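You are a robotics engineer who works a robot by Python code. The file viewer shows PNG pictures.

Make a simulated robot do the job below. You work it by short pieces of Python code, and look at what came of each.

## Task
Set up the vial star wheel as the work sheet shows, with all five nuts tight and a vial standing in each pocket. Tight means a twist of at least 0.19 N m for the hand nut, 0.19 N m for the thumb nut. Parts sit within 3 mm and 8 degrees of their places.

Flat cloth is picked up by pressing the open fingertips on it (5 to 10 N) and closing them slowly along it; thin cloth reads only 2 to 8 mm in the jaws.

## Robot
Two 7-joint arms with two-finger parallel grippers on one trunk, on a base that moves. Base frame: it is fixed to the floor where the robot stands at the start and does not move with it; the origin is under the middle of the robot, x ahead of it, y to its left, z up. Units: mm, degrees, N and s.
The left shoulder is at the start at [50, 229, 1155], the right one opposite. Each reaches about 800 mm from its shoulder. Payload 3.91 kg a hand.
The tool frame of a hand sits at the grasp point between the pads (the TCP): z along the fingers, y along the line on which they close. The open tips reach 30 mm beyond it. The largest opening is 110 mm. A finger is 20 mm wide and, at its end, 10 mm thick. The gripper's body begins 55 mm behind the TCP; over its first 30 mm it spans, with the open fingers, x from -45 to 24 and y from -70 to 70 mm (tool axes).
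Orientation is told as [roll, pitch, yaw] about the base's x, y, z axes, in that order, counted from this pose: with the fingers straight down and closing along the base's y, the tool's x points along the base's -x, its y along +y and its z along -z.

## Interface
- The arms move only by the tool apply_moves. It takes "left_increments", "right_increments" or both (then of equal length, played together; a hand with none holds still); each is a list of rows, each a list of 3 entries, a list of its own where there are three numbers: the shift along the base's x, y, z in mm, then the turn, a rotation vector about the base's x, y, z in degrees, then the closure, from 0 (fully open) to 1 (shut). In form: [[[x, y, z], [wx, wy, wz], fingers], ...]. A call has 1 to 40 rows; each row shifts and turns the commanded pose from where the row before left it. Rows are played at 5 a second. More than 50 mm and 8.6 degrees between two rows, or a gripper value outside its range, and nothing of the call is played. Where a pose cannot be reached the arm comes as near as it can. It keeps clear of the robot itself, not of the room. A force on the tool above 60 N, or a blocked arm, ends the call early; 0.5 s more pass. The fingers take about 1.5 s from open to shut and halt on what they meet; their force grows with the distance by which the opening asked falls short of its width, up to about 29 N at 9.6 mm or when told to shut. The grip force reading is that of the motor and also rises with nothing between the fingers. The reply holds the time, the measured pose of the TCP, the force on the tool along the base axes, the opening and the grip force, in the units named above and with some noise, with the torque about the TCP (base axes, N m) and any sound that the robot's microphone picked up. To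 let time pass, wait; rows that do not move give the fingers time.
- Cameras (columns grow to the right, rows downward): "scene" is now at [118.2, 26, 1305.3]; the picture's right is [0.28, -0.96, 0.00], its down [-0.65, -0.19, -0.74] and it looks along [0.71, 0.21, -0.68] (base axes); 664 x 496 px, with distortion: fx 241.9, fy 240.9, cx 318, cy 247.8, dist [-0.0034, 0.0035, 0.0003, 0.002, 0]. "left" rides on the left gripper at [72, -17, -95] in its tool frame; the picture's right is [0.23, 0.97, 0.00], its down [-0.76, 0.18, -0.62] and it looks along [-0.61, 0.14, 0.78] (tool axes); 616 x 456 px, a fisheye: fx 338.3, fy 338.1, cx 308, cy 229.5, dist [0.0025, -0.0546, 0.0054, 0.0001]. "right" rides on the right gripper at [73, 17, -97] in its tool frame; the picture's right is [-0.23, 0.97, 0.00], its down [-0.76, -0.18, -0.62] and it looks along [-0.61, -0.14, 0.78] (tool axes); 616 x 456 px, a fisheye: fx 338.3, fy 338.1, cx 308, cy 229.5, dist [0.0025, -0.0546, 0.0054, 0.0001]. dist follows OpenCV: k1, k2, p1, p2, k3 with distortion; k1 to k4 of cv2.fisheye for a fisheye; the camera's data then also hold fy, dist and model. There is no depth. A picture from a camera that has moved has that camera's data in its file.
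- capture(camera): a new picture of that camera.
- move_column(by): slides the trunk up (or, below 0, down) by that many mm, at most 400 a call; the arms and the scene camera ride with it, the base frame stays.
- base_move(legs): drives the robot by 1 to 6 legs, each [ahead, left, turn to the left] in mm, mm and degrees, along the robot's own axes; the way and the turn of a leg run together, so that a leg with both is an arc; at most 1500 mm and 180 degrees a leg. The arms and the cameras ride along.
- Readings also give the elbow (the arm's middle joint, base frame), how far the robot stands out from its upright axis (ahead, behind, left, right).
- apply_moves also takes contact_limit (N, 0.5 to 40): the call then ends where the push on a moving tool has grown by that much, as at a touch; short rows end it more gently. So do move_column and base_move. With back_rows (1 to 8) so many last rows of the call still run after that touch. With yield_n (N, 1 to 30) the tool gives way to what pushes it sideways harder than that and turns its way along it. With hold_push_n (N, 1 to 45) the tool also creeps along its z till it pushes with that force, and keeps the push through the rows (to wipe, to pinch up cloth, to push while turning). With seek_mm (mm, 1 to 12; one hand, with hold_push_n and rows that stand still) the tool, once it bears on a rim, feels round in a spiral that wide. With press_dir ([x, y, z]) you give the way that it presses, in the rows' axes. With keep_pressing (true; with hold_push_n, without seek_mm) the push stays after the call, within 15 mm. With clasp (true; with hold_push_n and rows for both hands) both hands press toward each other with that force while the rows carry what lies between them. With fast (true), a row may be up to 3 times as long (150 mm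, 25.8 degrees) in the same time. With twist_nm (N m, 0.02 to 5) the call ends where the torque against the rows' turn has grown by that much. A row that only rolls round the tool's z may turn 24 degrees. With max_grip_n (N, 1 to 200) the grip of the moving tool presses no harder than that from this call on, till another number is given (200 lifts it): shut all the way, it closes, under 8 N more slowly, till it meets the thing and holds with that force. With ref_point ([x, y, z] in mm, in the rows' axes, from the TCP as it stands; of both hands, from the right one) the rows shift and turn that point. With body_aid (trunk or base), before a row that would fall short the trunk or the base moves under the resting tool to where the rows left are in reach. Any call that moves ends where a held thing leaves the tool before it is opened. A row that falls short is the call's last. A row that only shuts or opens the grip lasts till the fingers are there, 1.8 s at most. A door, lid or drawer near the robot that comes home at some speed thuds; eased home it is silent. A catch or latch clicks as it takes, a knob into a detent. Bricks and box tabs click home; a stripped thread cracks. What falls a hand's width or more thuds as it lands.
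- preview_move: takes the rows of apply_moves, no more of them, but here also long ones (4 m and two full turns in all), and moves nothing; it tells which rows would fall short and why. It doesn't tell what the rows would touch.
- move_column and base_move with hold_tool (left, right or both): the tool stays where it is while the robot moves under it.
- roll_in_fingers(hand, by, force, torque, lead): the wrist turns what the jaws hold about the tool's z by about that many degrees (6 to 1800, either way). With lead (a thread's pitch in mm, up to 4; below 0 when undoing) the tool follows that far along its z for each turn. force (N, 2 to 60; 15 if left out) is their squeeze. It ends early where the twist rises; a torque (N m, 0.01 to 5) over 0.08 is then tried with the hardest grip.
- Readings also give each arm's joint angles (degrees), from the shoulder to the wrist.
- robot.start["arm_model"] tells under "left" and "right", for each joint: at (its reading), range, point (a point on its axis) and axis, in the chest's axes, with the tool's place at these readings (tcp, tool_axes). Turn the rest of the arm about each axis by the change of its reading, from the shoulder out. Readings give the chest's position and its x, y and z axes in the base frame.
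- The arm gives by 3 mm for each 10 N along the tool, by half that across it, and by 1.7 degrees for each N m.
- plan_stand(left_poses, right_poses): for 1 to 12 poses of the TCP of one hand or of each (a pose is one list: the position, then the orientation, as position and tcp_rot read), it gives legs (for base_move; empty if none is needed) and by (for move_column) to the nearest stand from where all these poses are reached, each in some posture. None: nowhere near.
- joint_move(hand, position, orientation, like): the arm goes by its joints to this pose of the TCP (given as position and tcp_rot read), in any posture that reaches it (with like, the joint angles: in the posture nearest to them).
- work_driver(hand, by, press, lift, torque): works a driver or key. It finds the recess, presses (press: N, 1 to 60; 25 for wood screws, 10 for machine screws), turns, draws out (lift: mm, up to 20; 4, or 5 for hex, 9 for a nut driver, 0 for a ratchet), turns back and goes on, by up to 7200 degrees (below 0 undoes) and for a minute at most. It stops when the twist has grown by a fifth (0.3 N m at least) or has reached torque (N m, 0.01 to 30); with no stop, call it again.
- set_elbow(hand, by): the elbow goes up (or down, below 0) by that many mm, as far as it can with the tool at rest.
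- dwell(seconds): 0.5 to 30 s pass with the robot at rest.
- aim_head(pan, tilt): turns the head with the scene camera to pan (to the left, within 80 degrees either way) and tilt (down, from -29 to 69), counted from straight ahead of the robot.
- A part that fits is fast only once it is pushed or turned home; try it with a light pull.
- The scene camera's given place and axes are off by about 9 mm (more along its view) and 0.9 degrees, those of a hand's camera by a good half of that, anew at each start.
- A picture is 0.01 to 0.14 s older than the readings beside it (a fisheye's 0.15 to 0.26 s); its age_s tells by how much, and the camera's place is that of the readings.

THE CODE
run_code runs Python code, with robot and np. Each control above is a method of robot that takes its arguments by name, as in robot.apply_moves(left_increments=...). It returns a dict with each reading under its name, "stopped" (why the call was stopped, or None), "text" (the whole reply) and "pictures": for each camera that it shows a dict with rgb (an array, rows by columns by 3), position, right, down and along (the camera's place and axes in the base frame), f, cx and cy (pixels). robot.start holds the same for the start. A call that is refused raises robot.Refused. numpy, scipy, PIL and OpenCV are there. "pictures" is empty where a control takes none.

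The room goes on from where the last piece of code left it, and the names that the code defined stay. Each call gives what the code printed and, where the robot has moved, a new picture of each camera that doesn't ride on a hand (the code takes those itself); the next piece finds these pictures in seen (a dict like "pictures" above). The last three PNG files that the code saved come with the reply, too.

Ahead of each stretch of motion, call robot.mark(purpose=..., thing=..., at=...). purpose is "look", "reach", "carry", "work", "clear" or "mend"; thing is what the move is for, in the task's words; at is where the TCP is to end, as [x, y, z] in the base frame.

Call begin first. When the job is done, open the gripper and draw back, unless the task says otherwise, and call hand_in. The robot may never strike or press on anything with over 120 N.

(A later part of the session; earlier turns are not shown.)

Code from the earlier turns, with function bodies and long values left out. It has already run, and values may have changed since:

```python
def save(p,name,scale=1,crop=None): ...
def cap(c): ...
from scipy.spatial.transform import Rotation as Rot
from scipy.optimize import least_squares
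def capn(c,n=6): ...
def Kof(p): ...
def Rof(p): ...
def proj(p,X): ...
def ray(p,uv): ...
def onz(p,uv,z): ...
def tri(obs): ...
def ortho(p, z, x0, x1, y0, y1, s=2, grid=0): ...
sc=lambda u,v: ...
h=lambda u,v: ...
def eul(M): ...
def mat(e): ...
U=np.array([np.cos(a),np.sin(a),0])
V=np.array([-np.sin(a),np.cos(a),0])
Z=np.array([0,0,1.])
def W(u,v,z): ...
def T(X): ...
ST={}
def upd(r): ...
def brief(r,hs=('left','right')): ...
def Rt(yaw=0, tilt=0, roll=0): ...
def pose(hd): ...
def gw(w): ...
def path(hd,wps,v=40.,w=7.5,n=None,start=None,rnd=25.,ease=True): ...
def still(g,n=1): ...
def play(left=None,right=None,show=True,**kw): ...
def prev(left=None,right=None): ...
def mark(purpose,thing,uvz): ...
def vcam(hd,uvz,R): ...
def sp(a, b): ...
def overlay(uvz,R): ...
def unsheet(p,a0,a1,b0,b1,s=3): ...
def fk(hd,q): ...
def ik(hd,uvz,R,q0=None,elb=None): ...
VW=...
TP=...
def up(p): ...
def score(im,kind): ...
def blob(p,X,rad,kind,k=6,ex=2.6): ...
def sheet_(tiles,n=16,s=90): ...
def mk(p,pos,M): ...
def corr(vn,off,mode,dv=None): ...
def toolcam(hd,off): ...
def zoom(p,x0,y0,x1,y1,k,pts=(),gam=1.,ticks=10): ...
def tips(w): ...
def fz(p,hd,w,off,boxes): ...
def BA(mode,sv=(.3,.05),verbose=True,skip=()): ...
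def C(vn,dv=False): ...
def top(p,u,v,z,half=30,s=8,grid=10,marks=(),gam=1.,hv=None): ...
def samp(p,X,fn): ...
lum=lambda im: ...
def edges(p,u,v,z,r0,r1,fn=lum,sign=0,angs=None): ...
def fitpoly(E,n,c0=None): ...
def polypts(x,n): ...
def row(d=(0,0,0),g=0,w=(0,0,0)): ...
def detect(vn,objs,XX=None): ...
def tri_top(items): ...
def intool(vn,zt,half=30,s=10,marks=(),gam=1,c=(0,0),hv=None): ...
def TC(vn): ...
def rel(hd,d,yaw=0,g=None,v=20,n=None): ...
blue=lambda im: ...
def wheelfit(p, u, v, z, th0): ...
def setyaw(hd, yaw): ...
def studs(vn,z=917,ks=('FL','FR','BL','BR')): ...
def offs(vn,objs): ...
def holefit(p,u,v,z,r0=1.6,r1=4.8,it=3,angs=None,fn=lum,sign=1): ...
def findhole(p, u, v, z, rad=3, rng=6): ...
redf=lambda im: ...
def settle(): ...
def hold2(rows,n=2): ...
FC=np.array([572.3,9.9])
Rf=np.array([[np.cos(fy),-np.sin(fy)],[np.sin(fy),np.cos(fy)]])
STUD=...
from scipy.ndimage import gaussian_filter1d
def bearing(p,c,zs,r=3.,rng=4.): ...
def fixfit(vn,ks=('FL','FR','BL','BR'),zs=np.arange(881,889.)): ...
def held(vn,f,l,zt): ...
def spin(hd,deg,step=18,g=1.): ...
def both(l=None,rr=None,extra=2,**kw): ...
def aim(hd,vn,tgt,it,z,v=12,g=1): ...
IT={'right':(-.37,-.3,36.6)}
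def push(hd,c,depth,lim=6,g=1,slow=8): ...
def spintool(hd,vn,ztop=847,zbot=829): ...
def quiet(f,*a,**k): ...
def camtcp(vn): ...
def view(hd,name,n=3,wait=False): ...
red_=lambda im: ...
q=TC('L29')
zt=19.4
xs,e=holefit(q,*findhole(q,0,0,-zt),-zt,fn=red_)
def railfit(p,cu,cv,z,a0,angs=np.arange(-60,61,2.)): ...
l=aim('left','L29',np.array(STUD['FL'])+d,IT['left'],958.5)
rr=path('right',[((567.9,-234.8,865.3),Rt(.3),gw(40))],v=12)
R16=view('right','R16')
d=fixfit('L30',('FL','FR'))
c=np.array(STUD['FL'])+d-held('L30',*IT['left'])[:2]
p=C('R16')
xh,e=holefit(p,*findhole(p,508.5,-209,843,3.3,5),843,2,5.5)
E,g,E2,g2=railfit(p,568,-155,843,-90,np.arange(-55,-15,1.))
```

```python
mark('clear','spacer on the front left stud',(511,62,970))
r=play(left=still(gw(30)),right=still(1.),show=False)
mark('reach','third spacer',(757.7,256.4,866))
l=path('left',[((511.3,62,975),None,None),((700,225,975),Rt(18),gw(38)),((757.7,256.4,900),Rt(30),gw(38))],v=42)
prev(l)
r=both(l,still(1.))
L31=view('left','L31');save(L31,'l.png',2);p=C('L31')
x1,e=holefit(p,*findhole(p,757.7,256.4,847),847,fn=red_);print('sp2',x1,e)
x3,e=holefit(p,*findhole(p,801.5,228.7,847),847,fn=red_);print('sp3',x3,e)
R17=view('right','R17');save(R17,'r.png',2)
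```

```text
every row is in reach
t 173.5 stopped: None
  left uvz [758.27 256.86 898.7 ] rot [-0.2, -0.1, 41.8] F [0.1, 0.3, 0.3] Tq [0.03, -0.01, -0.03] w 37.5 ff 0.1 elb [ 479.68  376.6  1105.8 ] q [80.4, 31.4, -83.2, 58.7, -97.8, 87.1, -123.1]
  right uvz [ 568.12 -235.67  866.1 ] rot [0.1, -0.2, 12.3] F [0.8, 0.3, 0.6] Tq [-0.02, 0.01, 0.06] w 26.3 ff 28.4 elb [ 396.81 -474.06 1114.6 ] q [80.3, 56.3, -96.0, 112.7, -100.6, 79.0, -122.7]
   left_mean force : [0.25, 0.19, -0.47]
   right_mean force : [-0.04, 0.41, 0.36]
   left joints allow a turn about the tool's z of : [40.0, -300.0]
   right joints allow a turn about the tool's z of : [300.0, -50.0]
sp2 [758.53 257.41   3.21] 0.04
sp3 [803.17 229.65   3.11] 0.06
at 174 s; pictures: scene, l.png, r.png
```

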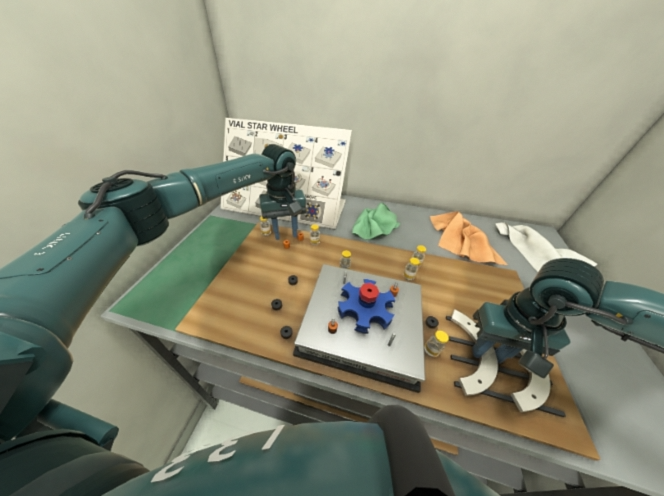

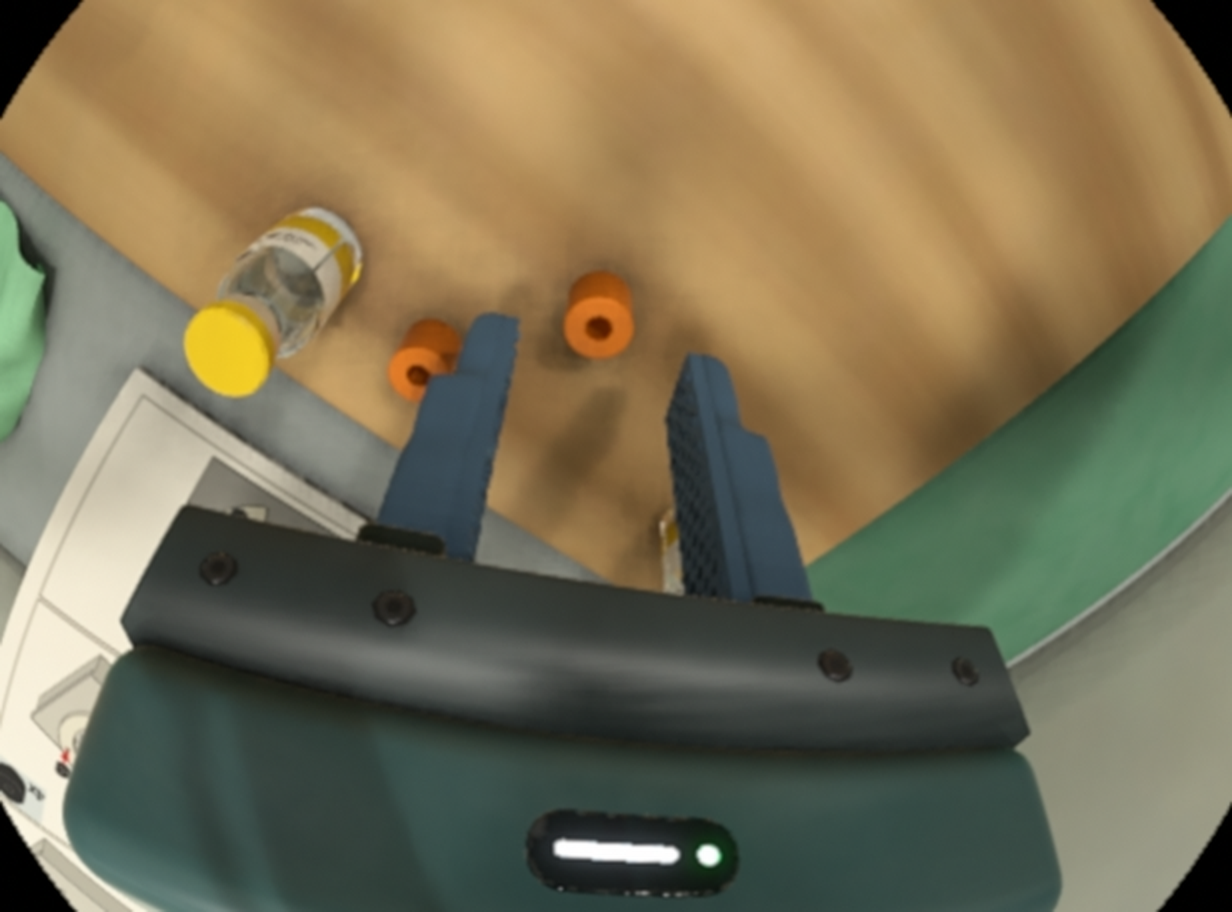

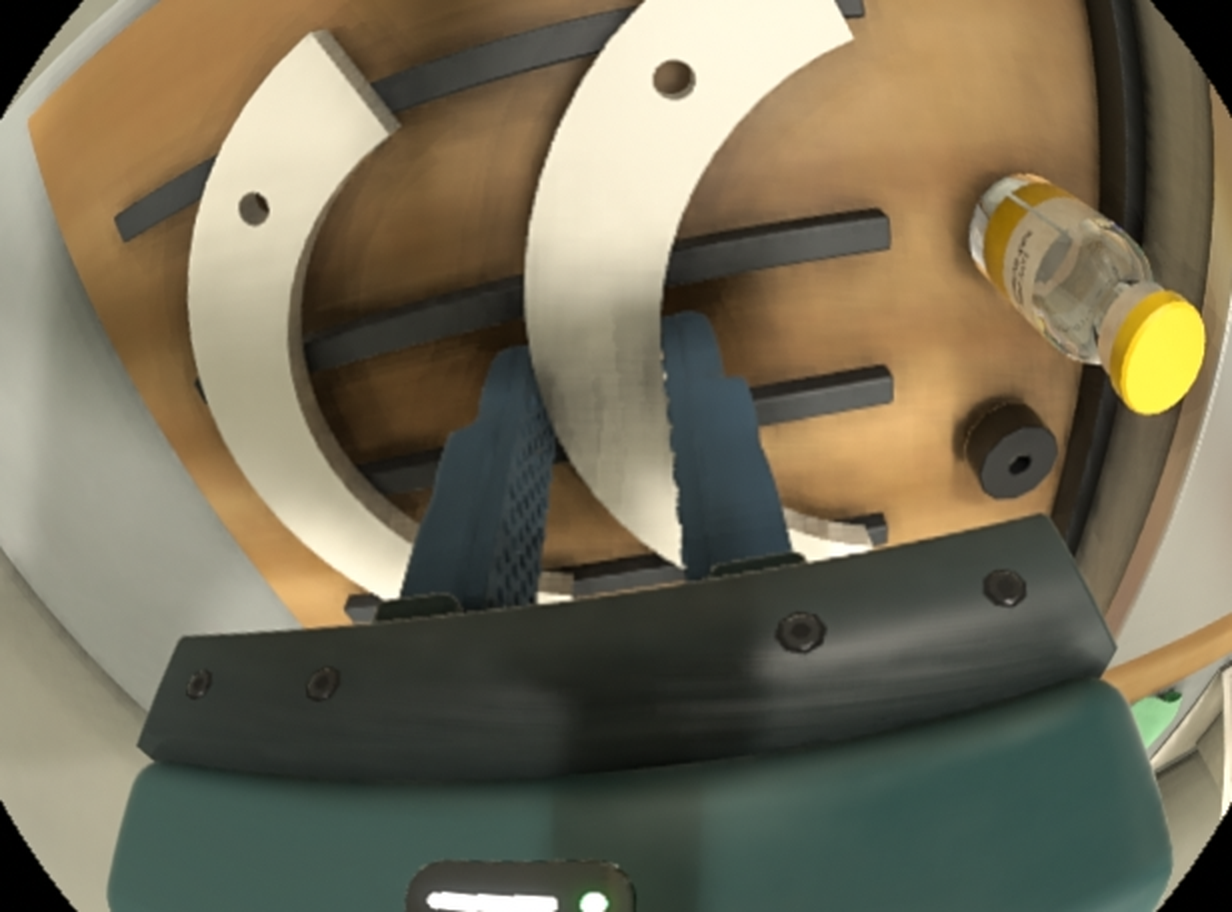

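```python
def grasp_small(hd,xy,ztop,z,w,name,rad=3,fn=red_,R=None,tol=2.5):
    rows=path(hd,[((xy[0],xy[1],z),R,gw(w))],v=12);r=play(**{hd:hold2(rows,1)})
    view(hd,name);p=C(name);x,e=holefit(p,*findhole(p,*xy,ztop,rad),ztop,fn=fn);dd=x[:2]-T(TP[name][0])[:2];print('  before shutting',x,e,dd)
    assert np.hypot(*dd)<tol and e<.3 and abs(x[2]-rad)<.7
    r=play(**{hd:still(1.)});view(hd,name+'g');return r
def spintool(hd,vn,ztop=847,zbot=829,fn=red_,zt=None):
    q=TC(vn);z=TP[vn][0][2];zt=z-ztop if zt is None else zt
    xs,e=holefit(q,*findhole(q,0,0,-zt),-zt,fn=fn);print('  in tool',xs,e,zt);return (xs[0],xs[1],zt+ztop-zbot)
grasp_small('left',x1[:2],847,866,32,'L32')
IT['left']=spintool('left','L32g',zt=(TP['L32'][0][2]+TP['L32g'][0][2])/2-847)
assert 14<ST['left_width']<19
mark('carry','spacer onto the front right stud',(*STUD['FR'],915))
l=path('left',[((755,254,950),None,1),((570,25,1012),None,1),((512.5,-44.5,1000),Rt(30),1),((512.5,-44.5,982),None,1)],v=40,rnd=15)
r=both(l)
L33=view('left','L33');save(L33,'l.png',2)
save(np.vstack([studs('L33',918),studs('L33',878)]),'s.png')
d=fixfit('L33',('FR',))
```

```text
t 175.0 stopped: None
  left uvz [756.52 257.74 865.8 ] rot [-0.1, -0.2, 41.9] F [0.1, -0.1, -0.4] Tq [0.0, -0.02, 0.0] w 32.2 ff 0.1 elb [ 481.94  373.77 1088.1 ] q [77.4, 30.9, -83.9, 57.2, -98.9, 83.6, -123.7]
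   left joints allow a turn about the tool's z of : [40.0, -300.0]
  before shutting [758.13 257.16   3.26] 0.05 [ 1.61 -0.58]
t 175.7 stopped: None
  left uvz [756.6  257.62 866.  ] rot [-0.1, -0.2, 41.9] F [-0.5, -0.2, 0.1] Tq [0.01, 0.0, 0.01] w 16.5 ff 29.1 elb [ 481.94  373.77 1088.1 ] q [77.4, 30.9, -83.9, 57.2, -98.9, 83.6, -123.7]
   left_mean force : [0.09, 0.22, 0.21]
   right_mean force : [-0.05, -0.08, 0.44]
   left joints allow a turn about the tool's z of : [40.0, -300.0]
  in tool [0.43 0.52 3.23] 0.07 19.091194857410187
t 179.0 stopped: None
  left uvz [512.84 -44.09 983.2 ] rot [0.1, 0.4, 41.8] F [0.1, 0.6, 0.1] Tq [-0.01, 0.04, -0.02] w 16.5 ff 29.0 elb [ 520.27  253.98 1136.5 ] q [87.3, 8.1, -83.1, 103.2, -90.8, 96.8, -55.1]
   left_mean force : [-0.05, 0.09, -0.45]
   right_mean force : [-0.24, -0.17, 0.29]
   left joints allow a turn about the tool's z of : [110.0, -230.0]
   FR [-0.65  0.76] 0.08 w 5.3 q 0.19 d 81
  shift [-0.05  0.06] res [0.]
at 179 s; pictures: scene, l.png, s.png
```

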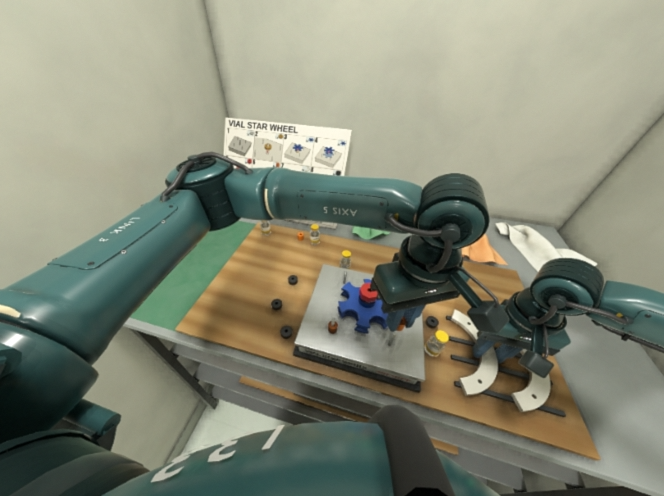

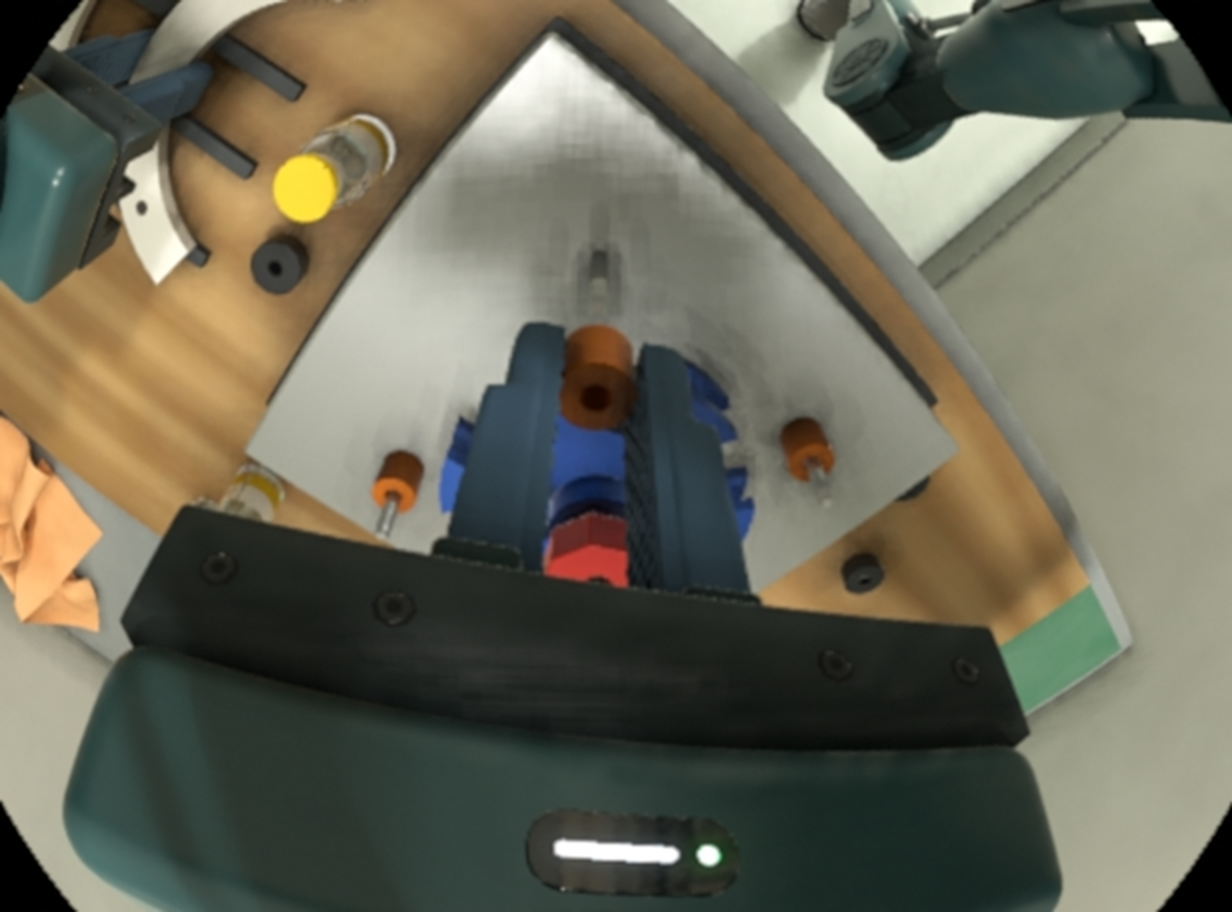

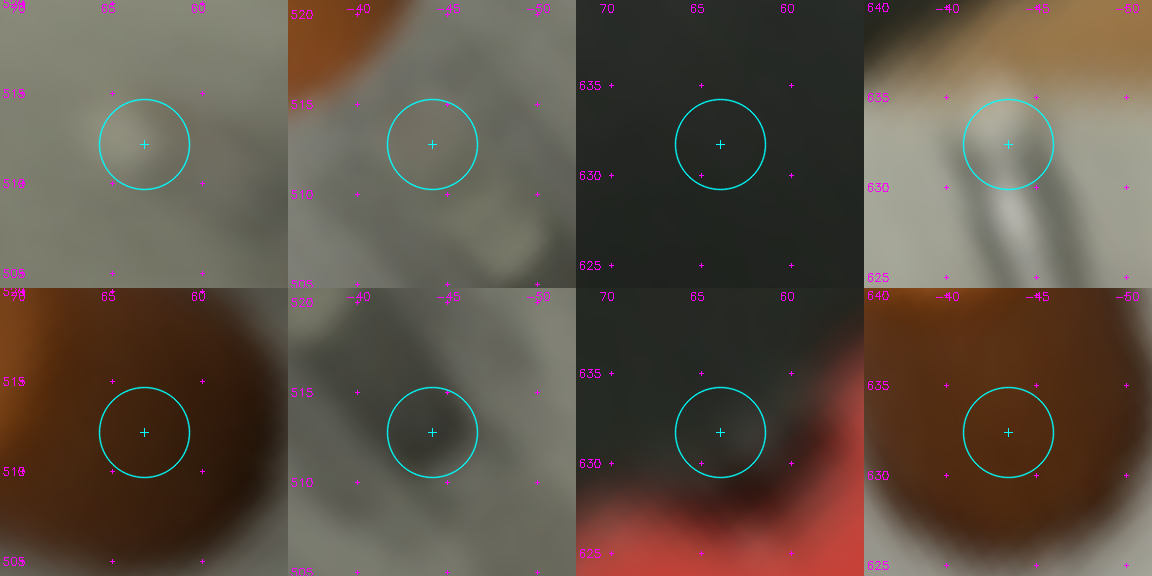

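```python
def occl(p):
    # mask of gripper: dark/blue-grey pixels are rejected later by contrast test
    return None
PE={'front':(0,-1,104.5),'back':(0,1,104.7),'left':(1,1,114.6),'right':(1,-1,114.8)}
def plate_edges(vn,z=878.,rng=4.):
    p=C(vn);out={}
    for k,(ax,sg,dist) in PE.items():
        ts=np.arange(-95,96,5.);s=np.arange(-rng,rng,.05)
        loc=np.zeros((len(ts),len(s),2));loc[...,ax]=sg*(dist+s)[None,:];loc[...,1-ax]=ts[:,None]
        w=loc@Rf.T+FC;X=w[...,0:1]*U+w[...,1:2]*V+z*Z
        im=samp(p,X,lambda a:a);uv=proj(p,X[:,len(s)//2])
        ins=im[:,:20].mean(1);outs=im[:,-20:].mean(1)
        okin=(np.abs(ins[:,0]-ins[:,2])<.2*ins[:,0])&(ins[:,0]>85)
        wood=(outs[:,0]-outs[:,2]>.25*outs[:,0]);dark=(lum(outs)<.55*lum(ins))&(outs[:,2]<outs[:,0]*1.12)
        inpic=(uv[:,0]>8)&(uv[:,0]<608)&(uv[:,1]>5)&(uv[:,1]<270)&(np.hypot(uv[:,0]-308,uv[:,1]-229)<335)
        g=-gaussian_filter1d(im[...,2],5,axis=1,order=1,mode='nearest');o=s[g.argmax(1)]
        ok=okin&(wood|dark)&inpic
        if ok.sum()>=4: out[k]=(ts[ok],o[ok])
    return out
for vn,ks in (('L14',('FL','FR')),('L15',('FL','FR')),('L16',('FL','FR')),('L22',('FL','BR')),('L23',('FR','BL')),('L24',('FR','BL')),('L25',('FL','BR')),('L30',('FL','FR')),('R7',('FL','FR')),('R8',('FL','FR')),('R9',('FL','FR')),('R14',('BR','BL'))):
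    d=quiet(fixfit,vn,ks);o=plate_edges(vn)
    print(vn,{k:(round(float(np.median(v[1])-PE[k][1]*d[PE[k][0]]+PE[k][2]),1),len(v[0])) for k,v in o.items()})
o=plate_edges('L33');print({k:(round(float(np.median(v[1])+PE[k][2]),1),len(v[0])) for k,v in o.items()})
```

```text
L14 {'front': (105.0, 8), 'back': (105.1, 13), 'left': (114.3, 39), 'right': (114.9, 32)}
L15 {'front': (105.0, 8), 'back': (105.2, 15), 'left': (114.3, 38), 'right': (114.9, 33)}
L16 {'front': (104.9, 9), 'back': (104.6, 9), 'left': (113.8, 34), 'right': (114.5, 33)}
L22 {'back': (104.3, 24), 'left': (114.7, 19), 'right': (114.6, 22)}
L23 {'front': (105.0, 24), 'back': (104.9, 23), 'left': (114.4, 21), 'right': (115.8, 19)}
L24 {'front': (105.1, 21), 'back': (105.0, 20), 'left': (114.6, 24), 'right': (116.1, 20)}
L25 {'front': (104.9, 21), 'back': (105.0, 20), 'left': (114.9, 22), 'right': (114.2, 24)}
L30 {'front': (105.3, 39), 'left': (115.1, 34), 'right': (114.5, 17)}
R7 {'front': (104.3, 7), 'back': (104.6, 13), 'left': (114.4, 33), 'right': (114.6, 37)}
R8 {'front': (104.2, 7), 'back': (104.4, 11), 'left': (113.8, 33), 'right': (114.5, 37)}
R9 {'front': (104.5, 8), 'left': (114.6, 33), 'right': (115.4, 29)}
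R14 {'back': (105.0, 31), 'left': (114.3, 4), 'right': (113.9, 31)}
{'front': (105.9, 39), 'back': (105.7, 12), 'left': (115.5, 13), 'right': (115.0, 39)}
at 179 s; pictures: none, as the robot has not moved
```

```python
PE={'front':(0,-1,104.9),'back':(0,1,104.9),'left':(1,1,114.55),'right':(1,-1,114.75)}
def platefit(vn,ks=(),zs=np.arange(881,889.)):
    p=C(vn);cam=T(p['position']);o=plate_edges(vn);A=[];b=[]
    for k,(ts,oo) in o.items():
        ax,sg,dist=PE[k];e=(FC[ax]+sg*dist-cam[ax])*sg/(cam[2]-878);w=np.sqrt(min(len(ts),12)/len(ts)/12)
        for t,x in zip(ts,oo):
            a=np.zeros(4);a[ax]=sg;a[2]=e;a[3]=np.radians(1)*t*sg*(-1 if ax==0 else 1);A.append(a*w);b.append(x*w)
    for k in ks:
        n,x,wd,q,dist=bearing(p,STUD[k],zs,2.7);rel_=np.array(STUD[k])-FC;print('  stud',k,round(x,2),round(wd,1),round(q,2))
        if q>.1: A.append(np.r_[n,0,np.radians(1)*(n@[-rel_[1],rel_[0]])]);b.append(x)
    A.append([0,0,.25,0]);b.append(0);A.append([0,0,0,1.]);b.append(0)
    A=np.array(A);b=np.array(b);s=least_squares(lambda x:A@x-b,np.zeros(4),loss='soft_l1',f_scale=.1)
    print('  plate',{k:len(v[0]) for k,v in o.items()},'du dv dz dyaw',s.x,'res',np.abs(s.fun).max().round(2));return s.x
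def at(pt,f):
    rel_=np.array(pt)-FC;return np.array(pt)+f[:2]+np.radians(f[3])*np.array([-rel_[1],rel_[0]])
f=platefit('L33',('FR',))
r=both(aim('left','L33',at(STUD['FR'],f),IT['left'],958.5))
view('left','L34');f=platefit('L34',('FR',));c=at(STUD['FR'],f)-held('L34',*IT['left'])[:2];print('corr',c)
if np.hypot(*c)<2: r=push('left',c,47)
```

```text
stud FR 0.05 5.2 0.19
  plate {'front': 39, 'back': 12, 'left': 13, 'right': 39} du dv dz dyaw [-0.82 -0.23  1.33  0.07] res 0.36
  correction [-0.67 -1.02]
t 180.3 stopped: None
  left uvz [512.48 -44.83 959.1 ] rot [0.0, 0.3, 41.8] F [-0.4, -0.2, 0.8] Tq [0.02, -0.01, -0.05] w 16.5 ff 28.7 elb [ 516.66  251.88 1124.8 ] q [85.2, 8.1, -85.5, 103.1, -93.4, 94.7, -55.3]
   left_mean force : [0.0, 0.37, -0.18]
   right_mean force : [0.14, 0.04, 0.37]
   left joints allow a turn about the tool's z of : [110.0, -230.0]
  stud FR 0.98 5.7 0.2
  plate {'front': 39, 'back': 4, 'left': 6, 'right': 39} du dv dz dyaw [-1.57  0.29  0.58  0.1 ] res 0.63
corr [-1.07  0.26]
t 182.4 stopped: stopped in row 8 (left hand): the force on the tool changed by as much as was asked; the commanded pose now lies on the row's line, as far along as the tool got
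  left uvz [512.05 -43.   939.2 ] rot [0.0, 0.3, 41.8] F [0.9, 0.5, -0.4] Tq [0.02, 0.01, -0.01] w 16.5 ff 28.6 elb [ 519.71  256.14 1117.2 ] q [83.6, 8.3, -87.2, 103.3, -95.5, 93.1, -55.4]
   left joints allow a turn about the tool's z of : [110.0, -230.0]
   stopped in row 8 (left hand) : the force on the tool changed by as much as was asked; the commanded pose now lies on the row's line, as far along as the tool got
at 182 s; pictures: scene
```

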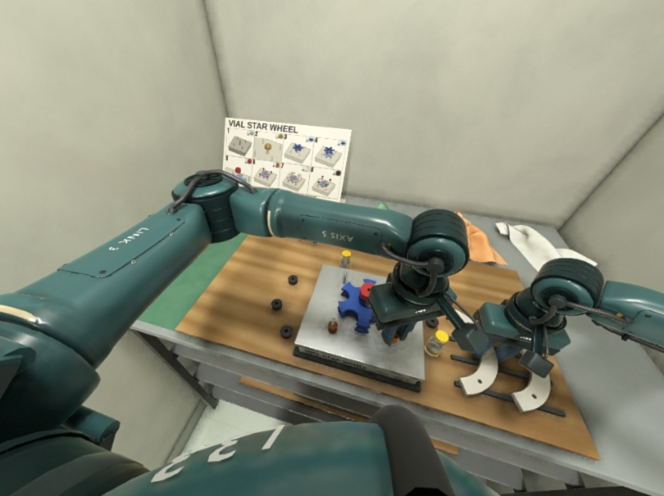

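```python
L35=view('left','L35',wait=True);brief(ST,['left']) if 0 else print(ST['left_mean force'],ST['left_ft_torque'],T(ST['left_position']))
f=platefit('L35',('FR',));print('corr',at(STUD['FR'],f)-held('L35',*IT['left'])[:2])
save(L35,'l.png',2);save(np.hstack([intool('L35',19.1,22,14,gam=.6),intool('L34',19.1,22,14,gam=.6)]),'s.png')
```

```text
[0.37, -0.03, 0.24] [0.01, -0.03, 0.0] [512.05 -43.   939.2 ]
  stud FR 1.68 5.0 0.21
  plate {'front': 39, 'right': 39} du dv dz dyaw [-1.37  1.56 -0.18  0.03] res 0.36
corr [-0.48 -0.25]
at 183 s; pictures: scene, l.png, s.png
```

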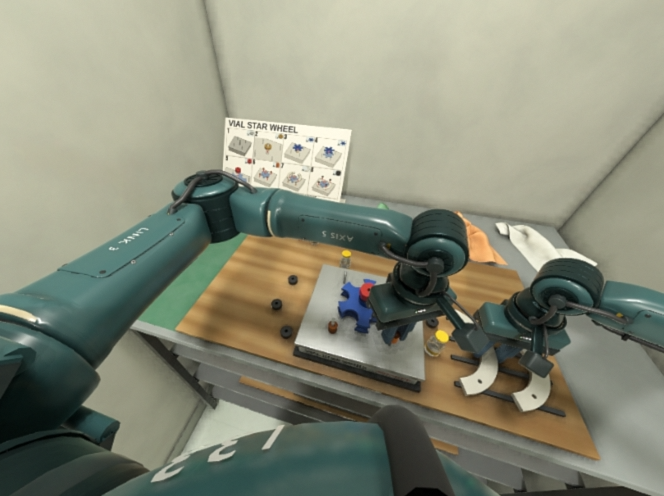

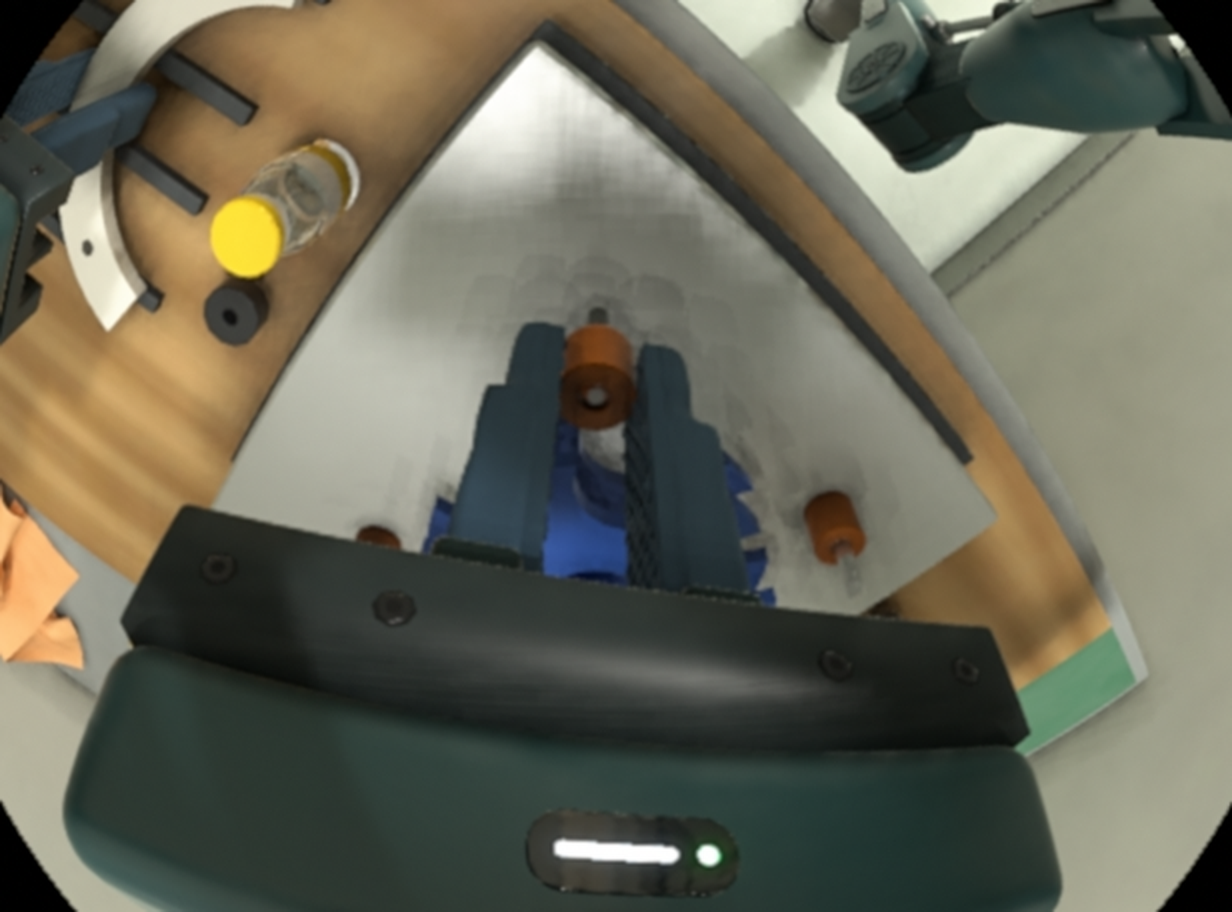

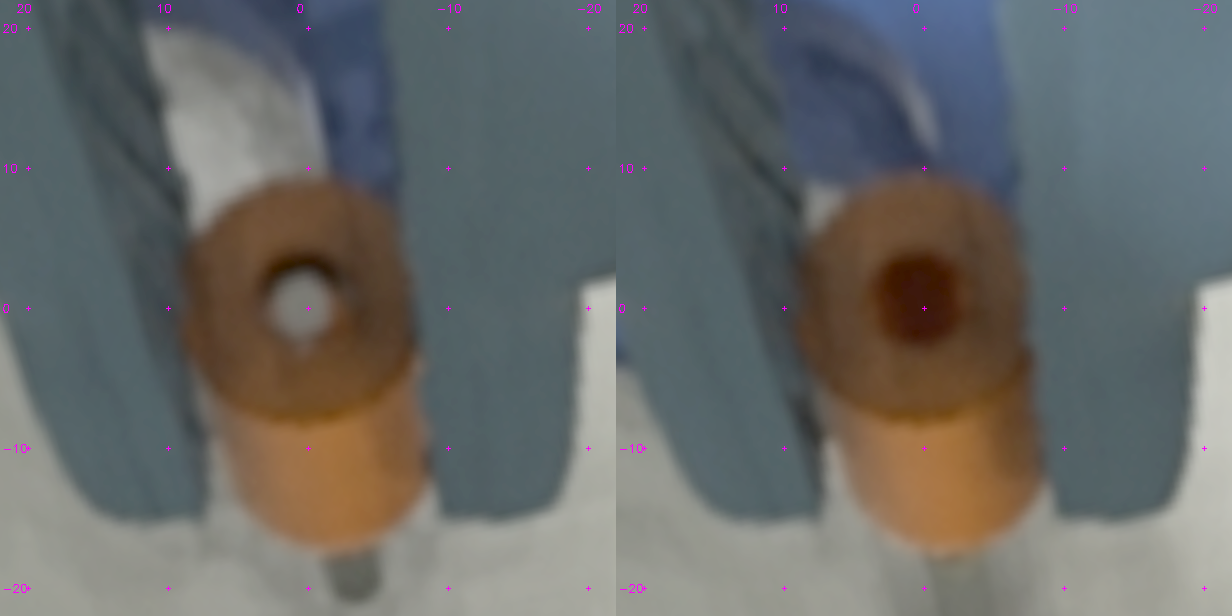

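```python
r=play(left=[row((-.55,-.25,0),1)]+[row((0,0,-2),1)]*3+[row((0,0,-5),1)]*4+[row((0,0,-2),1)],contact_limit=7)
```

```text
t 184.2 stopped: stopped in row 4 (left hand): the force on the tool changed by as much as was asked; the commanded pose now lies on the row's line, as far along as the tool got
  left uvz [511.83 -43.06 939.2 ] rot [0.1, 0.1, 42.0] F [0.4, 0.6, -0.2] Tq [0.03, -0.05, -0.02] w 16.5 ff 29.2 elb [ 516.66  254.75 1115.  ] q [83.7, 8.2, -87.3, 103.3, -95.6, 93.2, -55.1]
   left joints allow a turn about the tool's z of : [110.0, -230.0]
   stopped in row 4 (left hand) : the force on the tool changed by as much as was asked; the commanded pose now lies on the row's line, as far along as the tool got
at 184 s; pictures: scene
```

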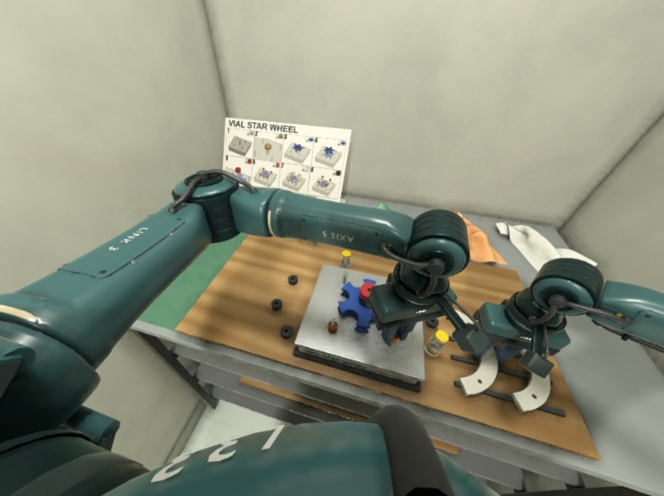

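```python
r=play(left=still(1.,3),hold_push_n=6,seek_mm=1.5);print(r['text'][-500:])
```

```text
t 190.9 stopped: stopped in row 3 (left hand): it sank and bears again, or is held from two sides; the commanded pose is now the measured one
  left uvz [513.15 -44.05 916.8 ] rot [0.2, 0.3, 41.9] F [-0.3, -0.6, -1.1] Tq [-0.02, 0.01, -0.03] w 16.4 ff 28.9 elb [ 518.69  255.65 1103.7 ] q [81.6, 8.3, -89.6, 102.7, -98.0, 91.1, -55.7]
   left_mean force : [0.42, 1.39, 3.76]
   right_mean force : [-0.07, -0.07, 0.25]
   left joints allow a turn about the tool's z of : [110.0, -230.0]
   the left tool went since the first touch : [0.2, 0.2, -23.9]
   stopped in row 3 (left hand) : it sank and bears again, or is held from two sides; the commanded pose is now the measured one
turn about the tool's z of: [110.0, -230.0]
the left tool went since the first touch: [0.2, 0.2, -23.9]
trunk travel left (down, up): [-369.0, 134.0]
robot x, y, heading: [160.5, 37.0, 11.8]
stands out: [456.0, 295.0, 302.0, 540.0]
chest position: [156.2, 37.3, 1149.2]
chest axes: [[0.9786, 0.2057, 0.0], [-0.2057, 0.9786, 0.0], [0.0, 0.0, 1.0]]
head pan, tilt: [16.3, 42.5]
stopped in row 3 (left hand): it sank and bears again, or is held from two sides; the commanded pose is now the measured one
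at 191 s; pictures: scene
```

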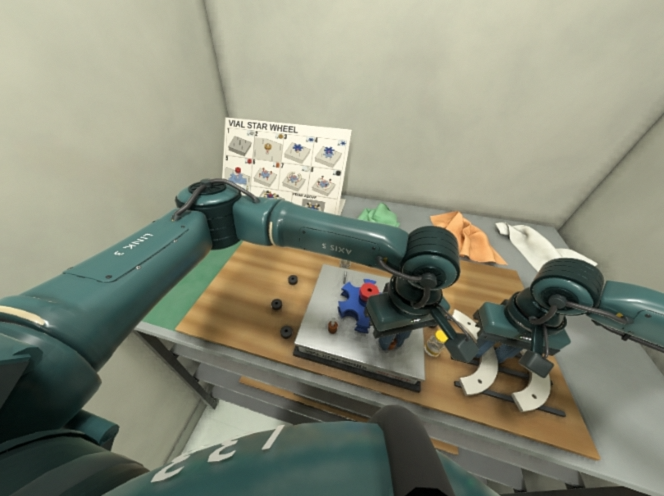

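```python
l=path('left',[((513.1,-44,990),None,None),((580,40,1010),None,None),((770,205,975),Rt(55),gw(34)),((802,229,925),Rt(60),gw(32)),((802.3,229.2,900),None,None),((802.3,229.2,866),None,None)],v=42,rnd=12)
prev(l)
print(ik('left',(802.3,229.2,866),Rt(60),elb=1100))
```

```text
every row is in reach
(array([  81.,   15.,  -88.,   31.,  -94.,   82., -104.]), np.float64(0.0), array([ 512.,  293., 1100.]))
at 191 s; pictures: scene
```

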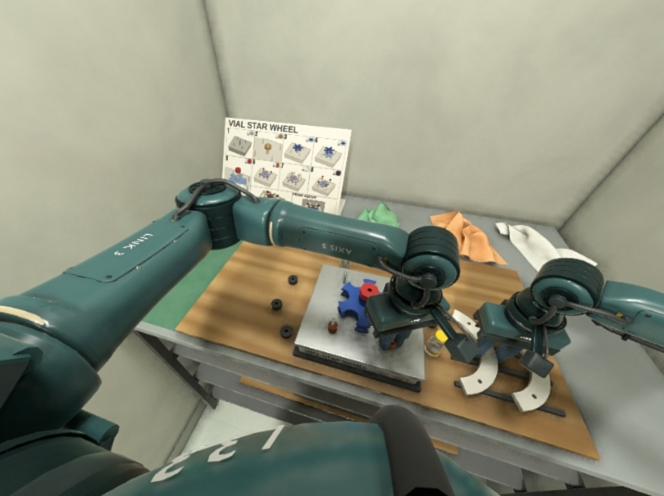

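```python
mark('clear','spacer on the front right stud',(513,-44,990))
r=play(left=still(gw(30)),show=False)
mark('reach','fourth spacer',(802.3,229.2,866))
l=path('left',[((513.1,-44,992),None,None),((580,40,1010),None,None),((785,216,985),Rt(58),gw(32)),((802.3,229.2,950),Rt(60),gw(32)),((802.3,229.2,902),None,None)],v=42,rnd=12)
r=both(l)
L36=view('left','L36');save(L36,'l.png',2);p=C('L36')
x1,e=holefit(p,*findhole(p,802,229,847),847,fn=red_);print('sp3',x1,e)
```

```text
t 194.9 stopped: None
  left uvz [801.14 228.63 900.7 ] rot [0.2, 0.0, 72.1] F [-0.7, 0.0, 0.2] Tq [0.0, -0.03, 0.0] w 31.3 ff 0.1 elb [ 510.28  302.21 1113.1 ] q [82.7, 16.9, -84.1, 34.9, -97.1, 86.5, -101.9]
   left_mean force : [-0.02, -0.2, -0.23]
   right_mean force : [0.28, 0.25, 0.16]
   left joints allow a turn about the tool's z of : [70.0, -270.0]
sp3 [801.78 230.1    3.18] 0.06
at 195 s; pictures: scene, l.png
```

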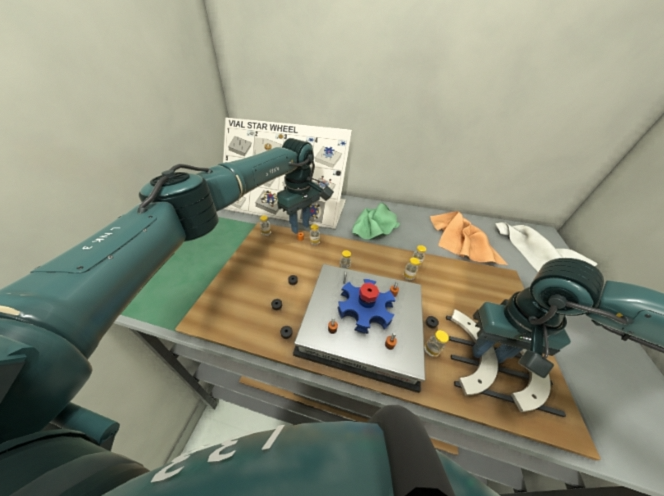

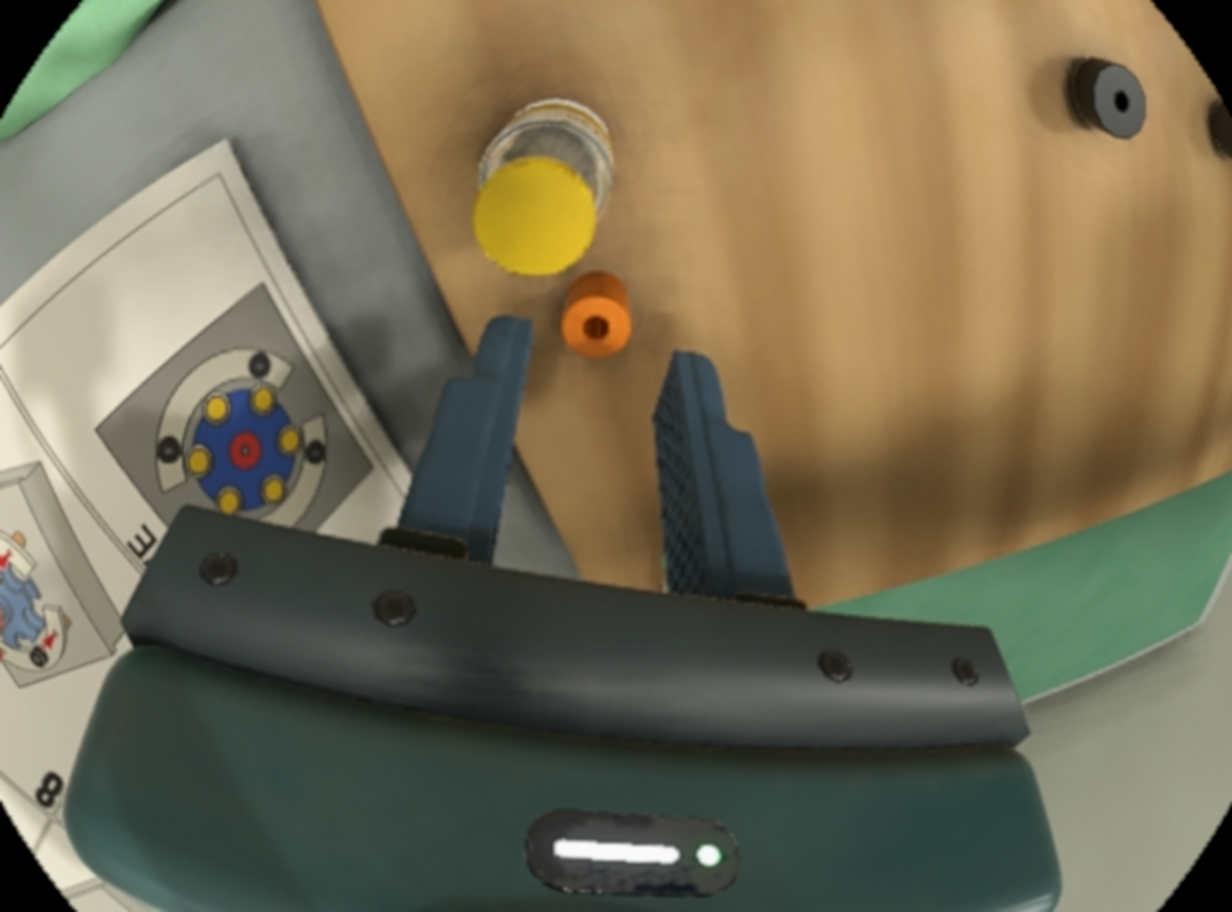

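```python
grasp_small('left',x1[:2],847,866,30,'L37')
IT['left']=spintool('left','L37g',zt=(TP['L37'][0][2]+TP['L37g'][0][2])/2-847)
assert 14<ST['left_width']<19
mark('carry','spacer onto the back left stud',(*STUD['BL'],915))
P=T(pose('left')[0])
l=path('left',[((P[0],P[1],955),None,1),((680,110,992),Rt(48),1),((631.8,63.6,982),Rt(45),1)],v=40,rnd=15)
r=both(l)
L38=view('left','L38');save(L38,'l.png',2)
f=platefit('L38',('BL',))
r=both(aim('left','L38',at(STUD['BL'],f),IT['left'],958.5))
view('left','L39');f=platefit('L39',('BL',));c=at(STUD['BL'],f)-held('L39',*IT['left'])[:2];print('corr',c)
save(np.vstack([studs('L39',918),studs('L39',878)]),'s.png')
```

```text
t 196.4 stopped: None
  left uvz [801.92 229.38 866.2 ] rot [0.2, 0.1, 72.0] F [0.0, -0.3, 0.3] Tq [0.02, -0.01, -0.01] w 30.3 ff 0.0 elb [ 511.38  291.96 1096.1 ] q [79.7, 14.7, -84.5, 30.0, -97.4, 82.9, -104.6]
   left joints allow a turn about the tool's z of : [60.0, -270.0]
  before shutting [801.38 229.15   3.19] 0.06 [-0.54 -0.24]
t 197.1 stopped: None
  left uvz [801.87 229.19 866.1 ] rot [0.2, 0.1, 72.0] F [-0.2, 0.2, -0.2] Tq [-0.02, -0.03, 0.0] w 15.9 ff 28.8 elb [ 511.85  287.46 1098.5 ] q [79.7, 14.7, -84.5, 30.0, -97.4, 82.9, -104.6]
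   left_mean force : [0.18, -0.15, 0.27]
   right_mean force : [0.34, 0.21, 0.02]
   left joints allow a turn about the tool's z of : [60.0, -270.0]
  in tool [-0.73  0.33  3.12] 0.12 18.938398328619996
t 199.6 stopped: None
  left uvz [632.23  64.05 982.4 ] rot [-0.1, 0.0, 56.9] F [0.2, -0.3, -0.1] Tq [0.0, 0.01, 0.01] w 15.9 ff 28.9 elb [ 502.22  335.92 1136.2 ] q [87.2, 22.9, -82.0, 91.4, -92.5, 96.9, -66.7]
   left_mean force : [0.25, -0.2, 0.03]
   right_mean force : [-0.1, -0.05, 0.55]
   left joints allow a turn about the tool's z of : [100.0, -240.0]
  stud BL 1.5 5.7 0.15
  plate {'back': 31, 'left': 31} du dv dz dyaw [-1.56  0.27  0.01  0.01] res 0.14
  correction [-1.34  0.48]
t 200.9 stopped: None
  left uvz [631.78  65.78 959.3 ] rot [0.0, -0.1, 57.1] F [-0.6, -1.1, 0.3] Tq [0.05, -0.01, -0.04] w 15.9 ff 28.5 elb [ 503.57  336.04 1125.6 ] q [84.9, 23.4, -83.4, 92.1, -94.5, 94.7, -66.6]
   left_mean force : [-0.13, 0.45, 0.03]
   right_mean force : [0.18, -0.53, 0.31]
   left joints allow a turn about the tool's z of : [100.0, -240.0]
  stud BL 1.23 5.6 0.19
  plate {'back': 32, 'left': 33} du dv dz dyaw [-0.24  1.59  0.01  0.05] res 0.24
corr [0.41 0.08]
at 201 s; pictures: scene, l.png, s.png
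```

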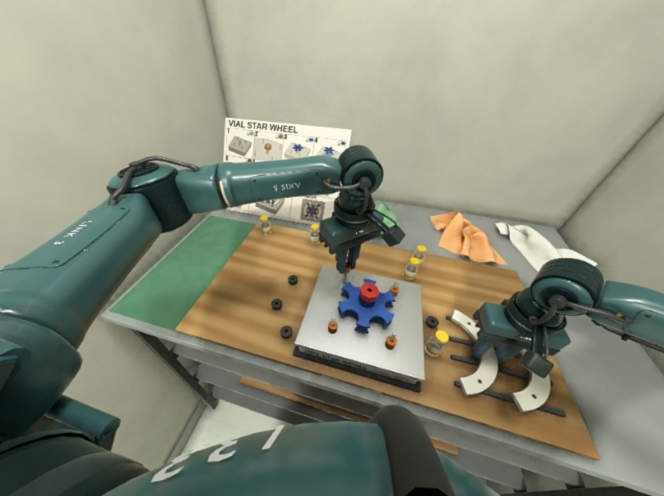

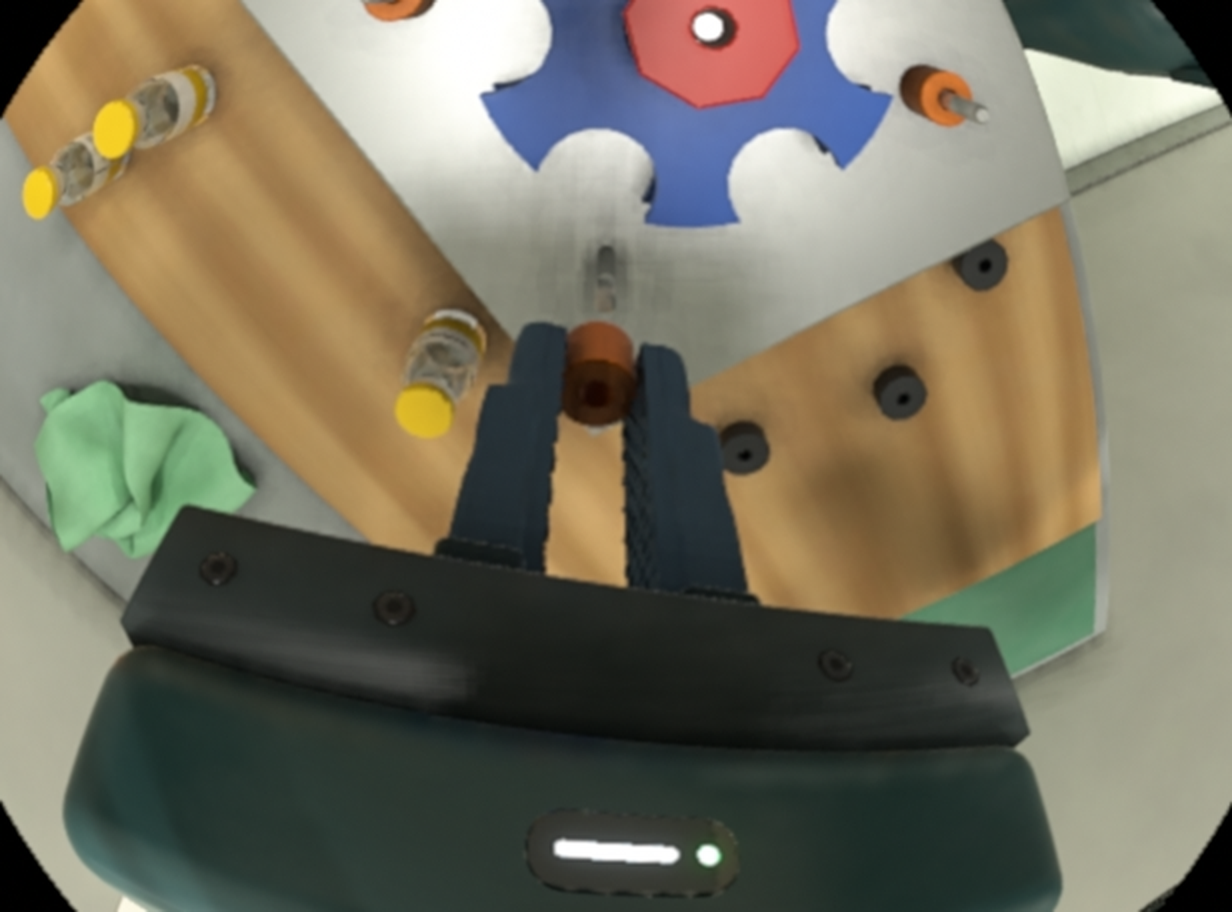

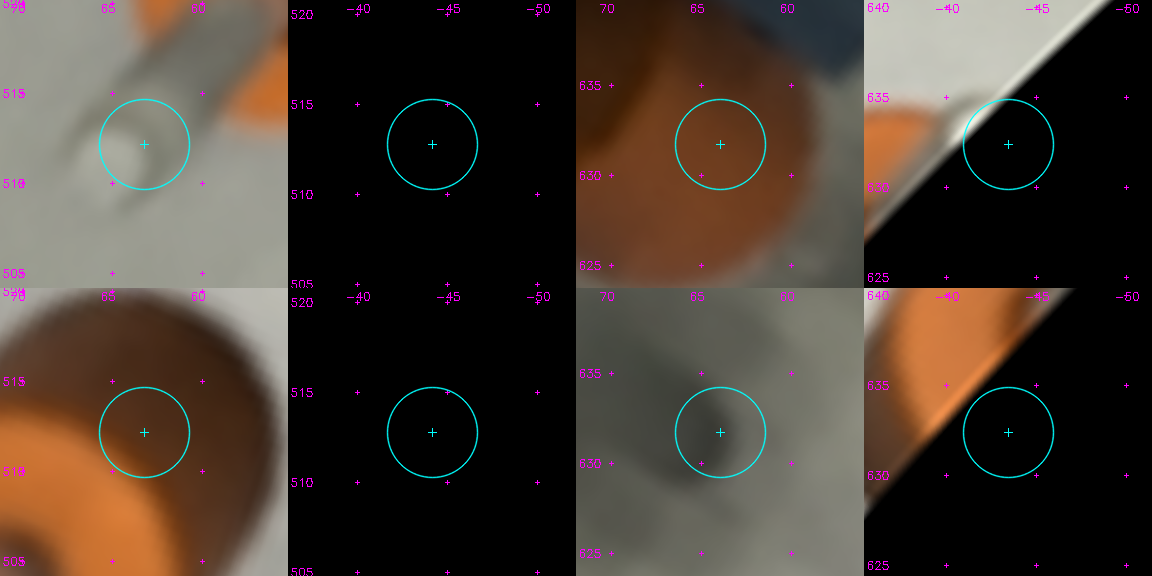

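```python
r=push('left',c,48)
if ST['left_position'][2]>920:
    r=play(left=still(1.,3),hold_push_n=6,seek_mm=1.5)
```

```text
t 204.0 stopped: stopped in row 12 (left hand): the force on the tool changed by as much as was asked; the commanded pose now lies on the row's line, as far along as the tool got
  left uvz [631.54  65.12 915.7 ] rot [-0.1, -0.1, 57.0] F [-0.5, 0.2, 0.0] Tq [0.01, -0.01, 0.01] w 15.9 ff 28.9 elb [ 501.63  338.91 1104.9 ] q [81.1, 23.4, -85.9, 91.5, -98.1, 90.7, -67.1]
   left joints allow a turn about the tool's z of : [100.0, -250.0]
   stopped in row 12 (left hand) : the force on the tool changed by as much as was asked; the commanded pose now lies on the row's line, as far along as the tool got
at 204 s; pictures: scene
```

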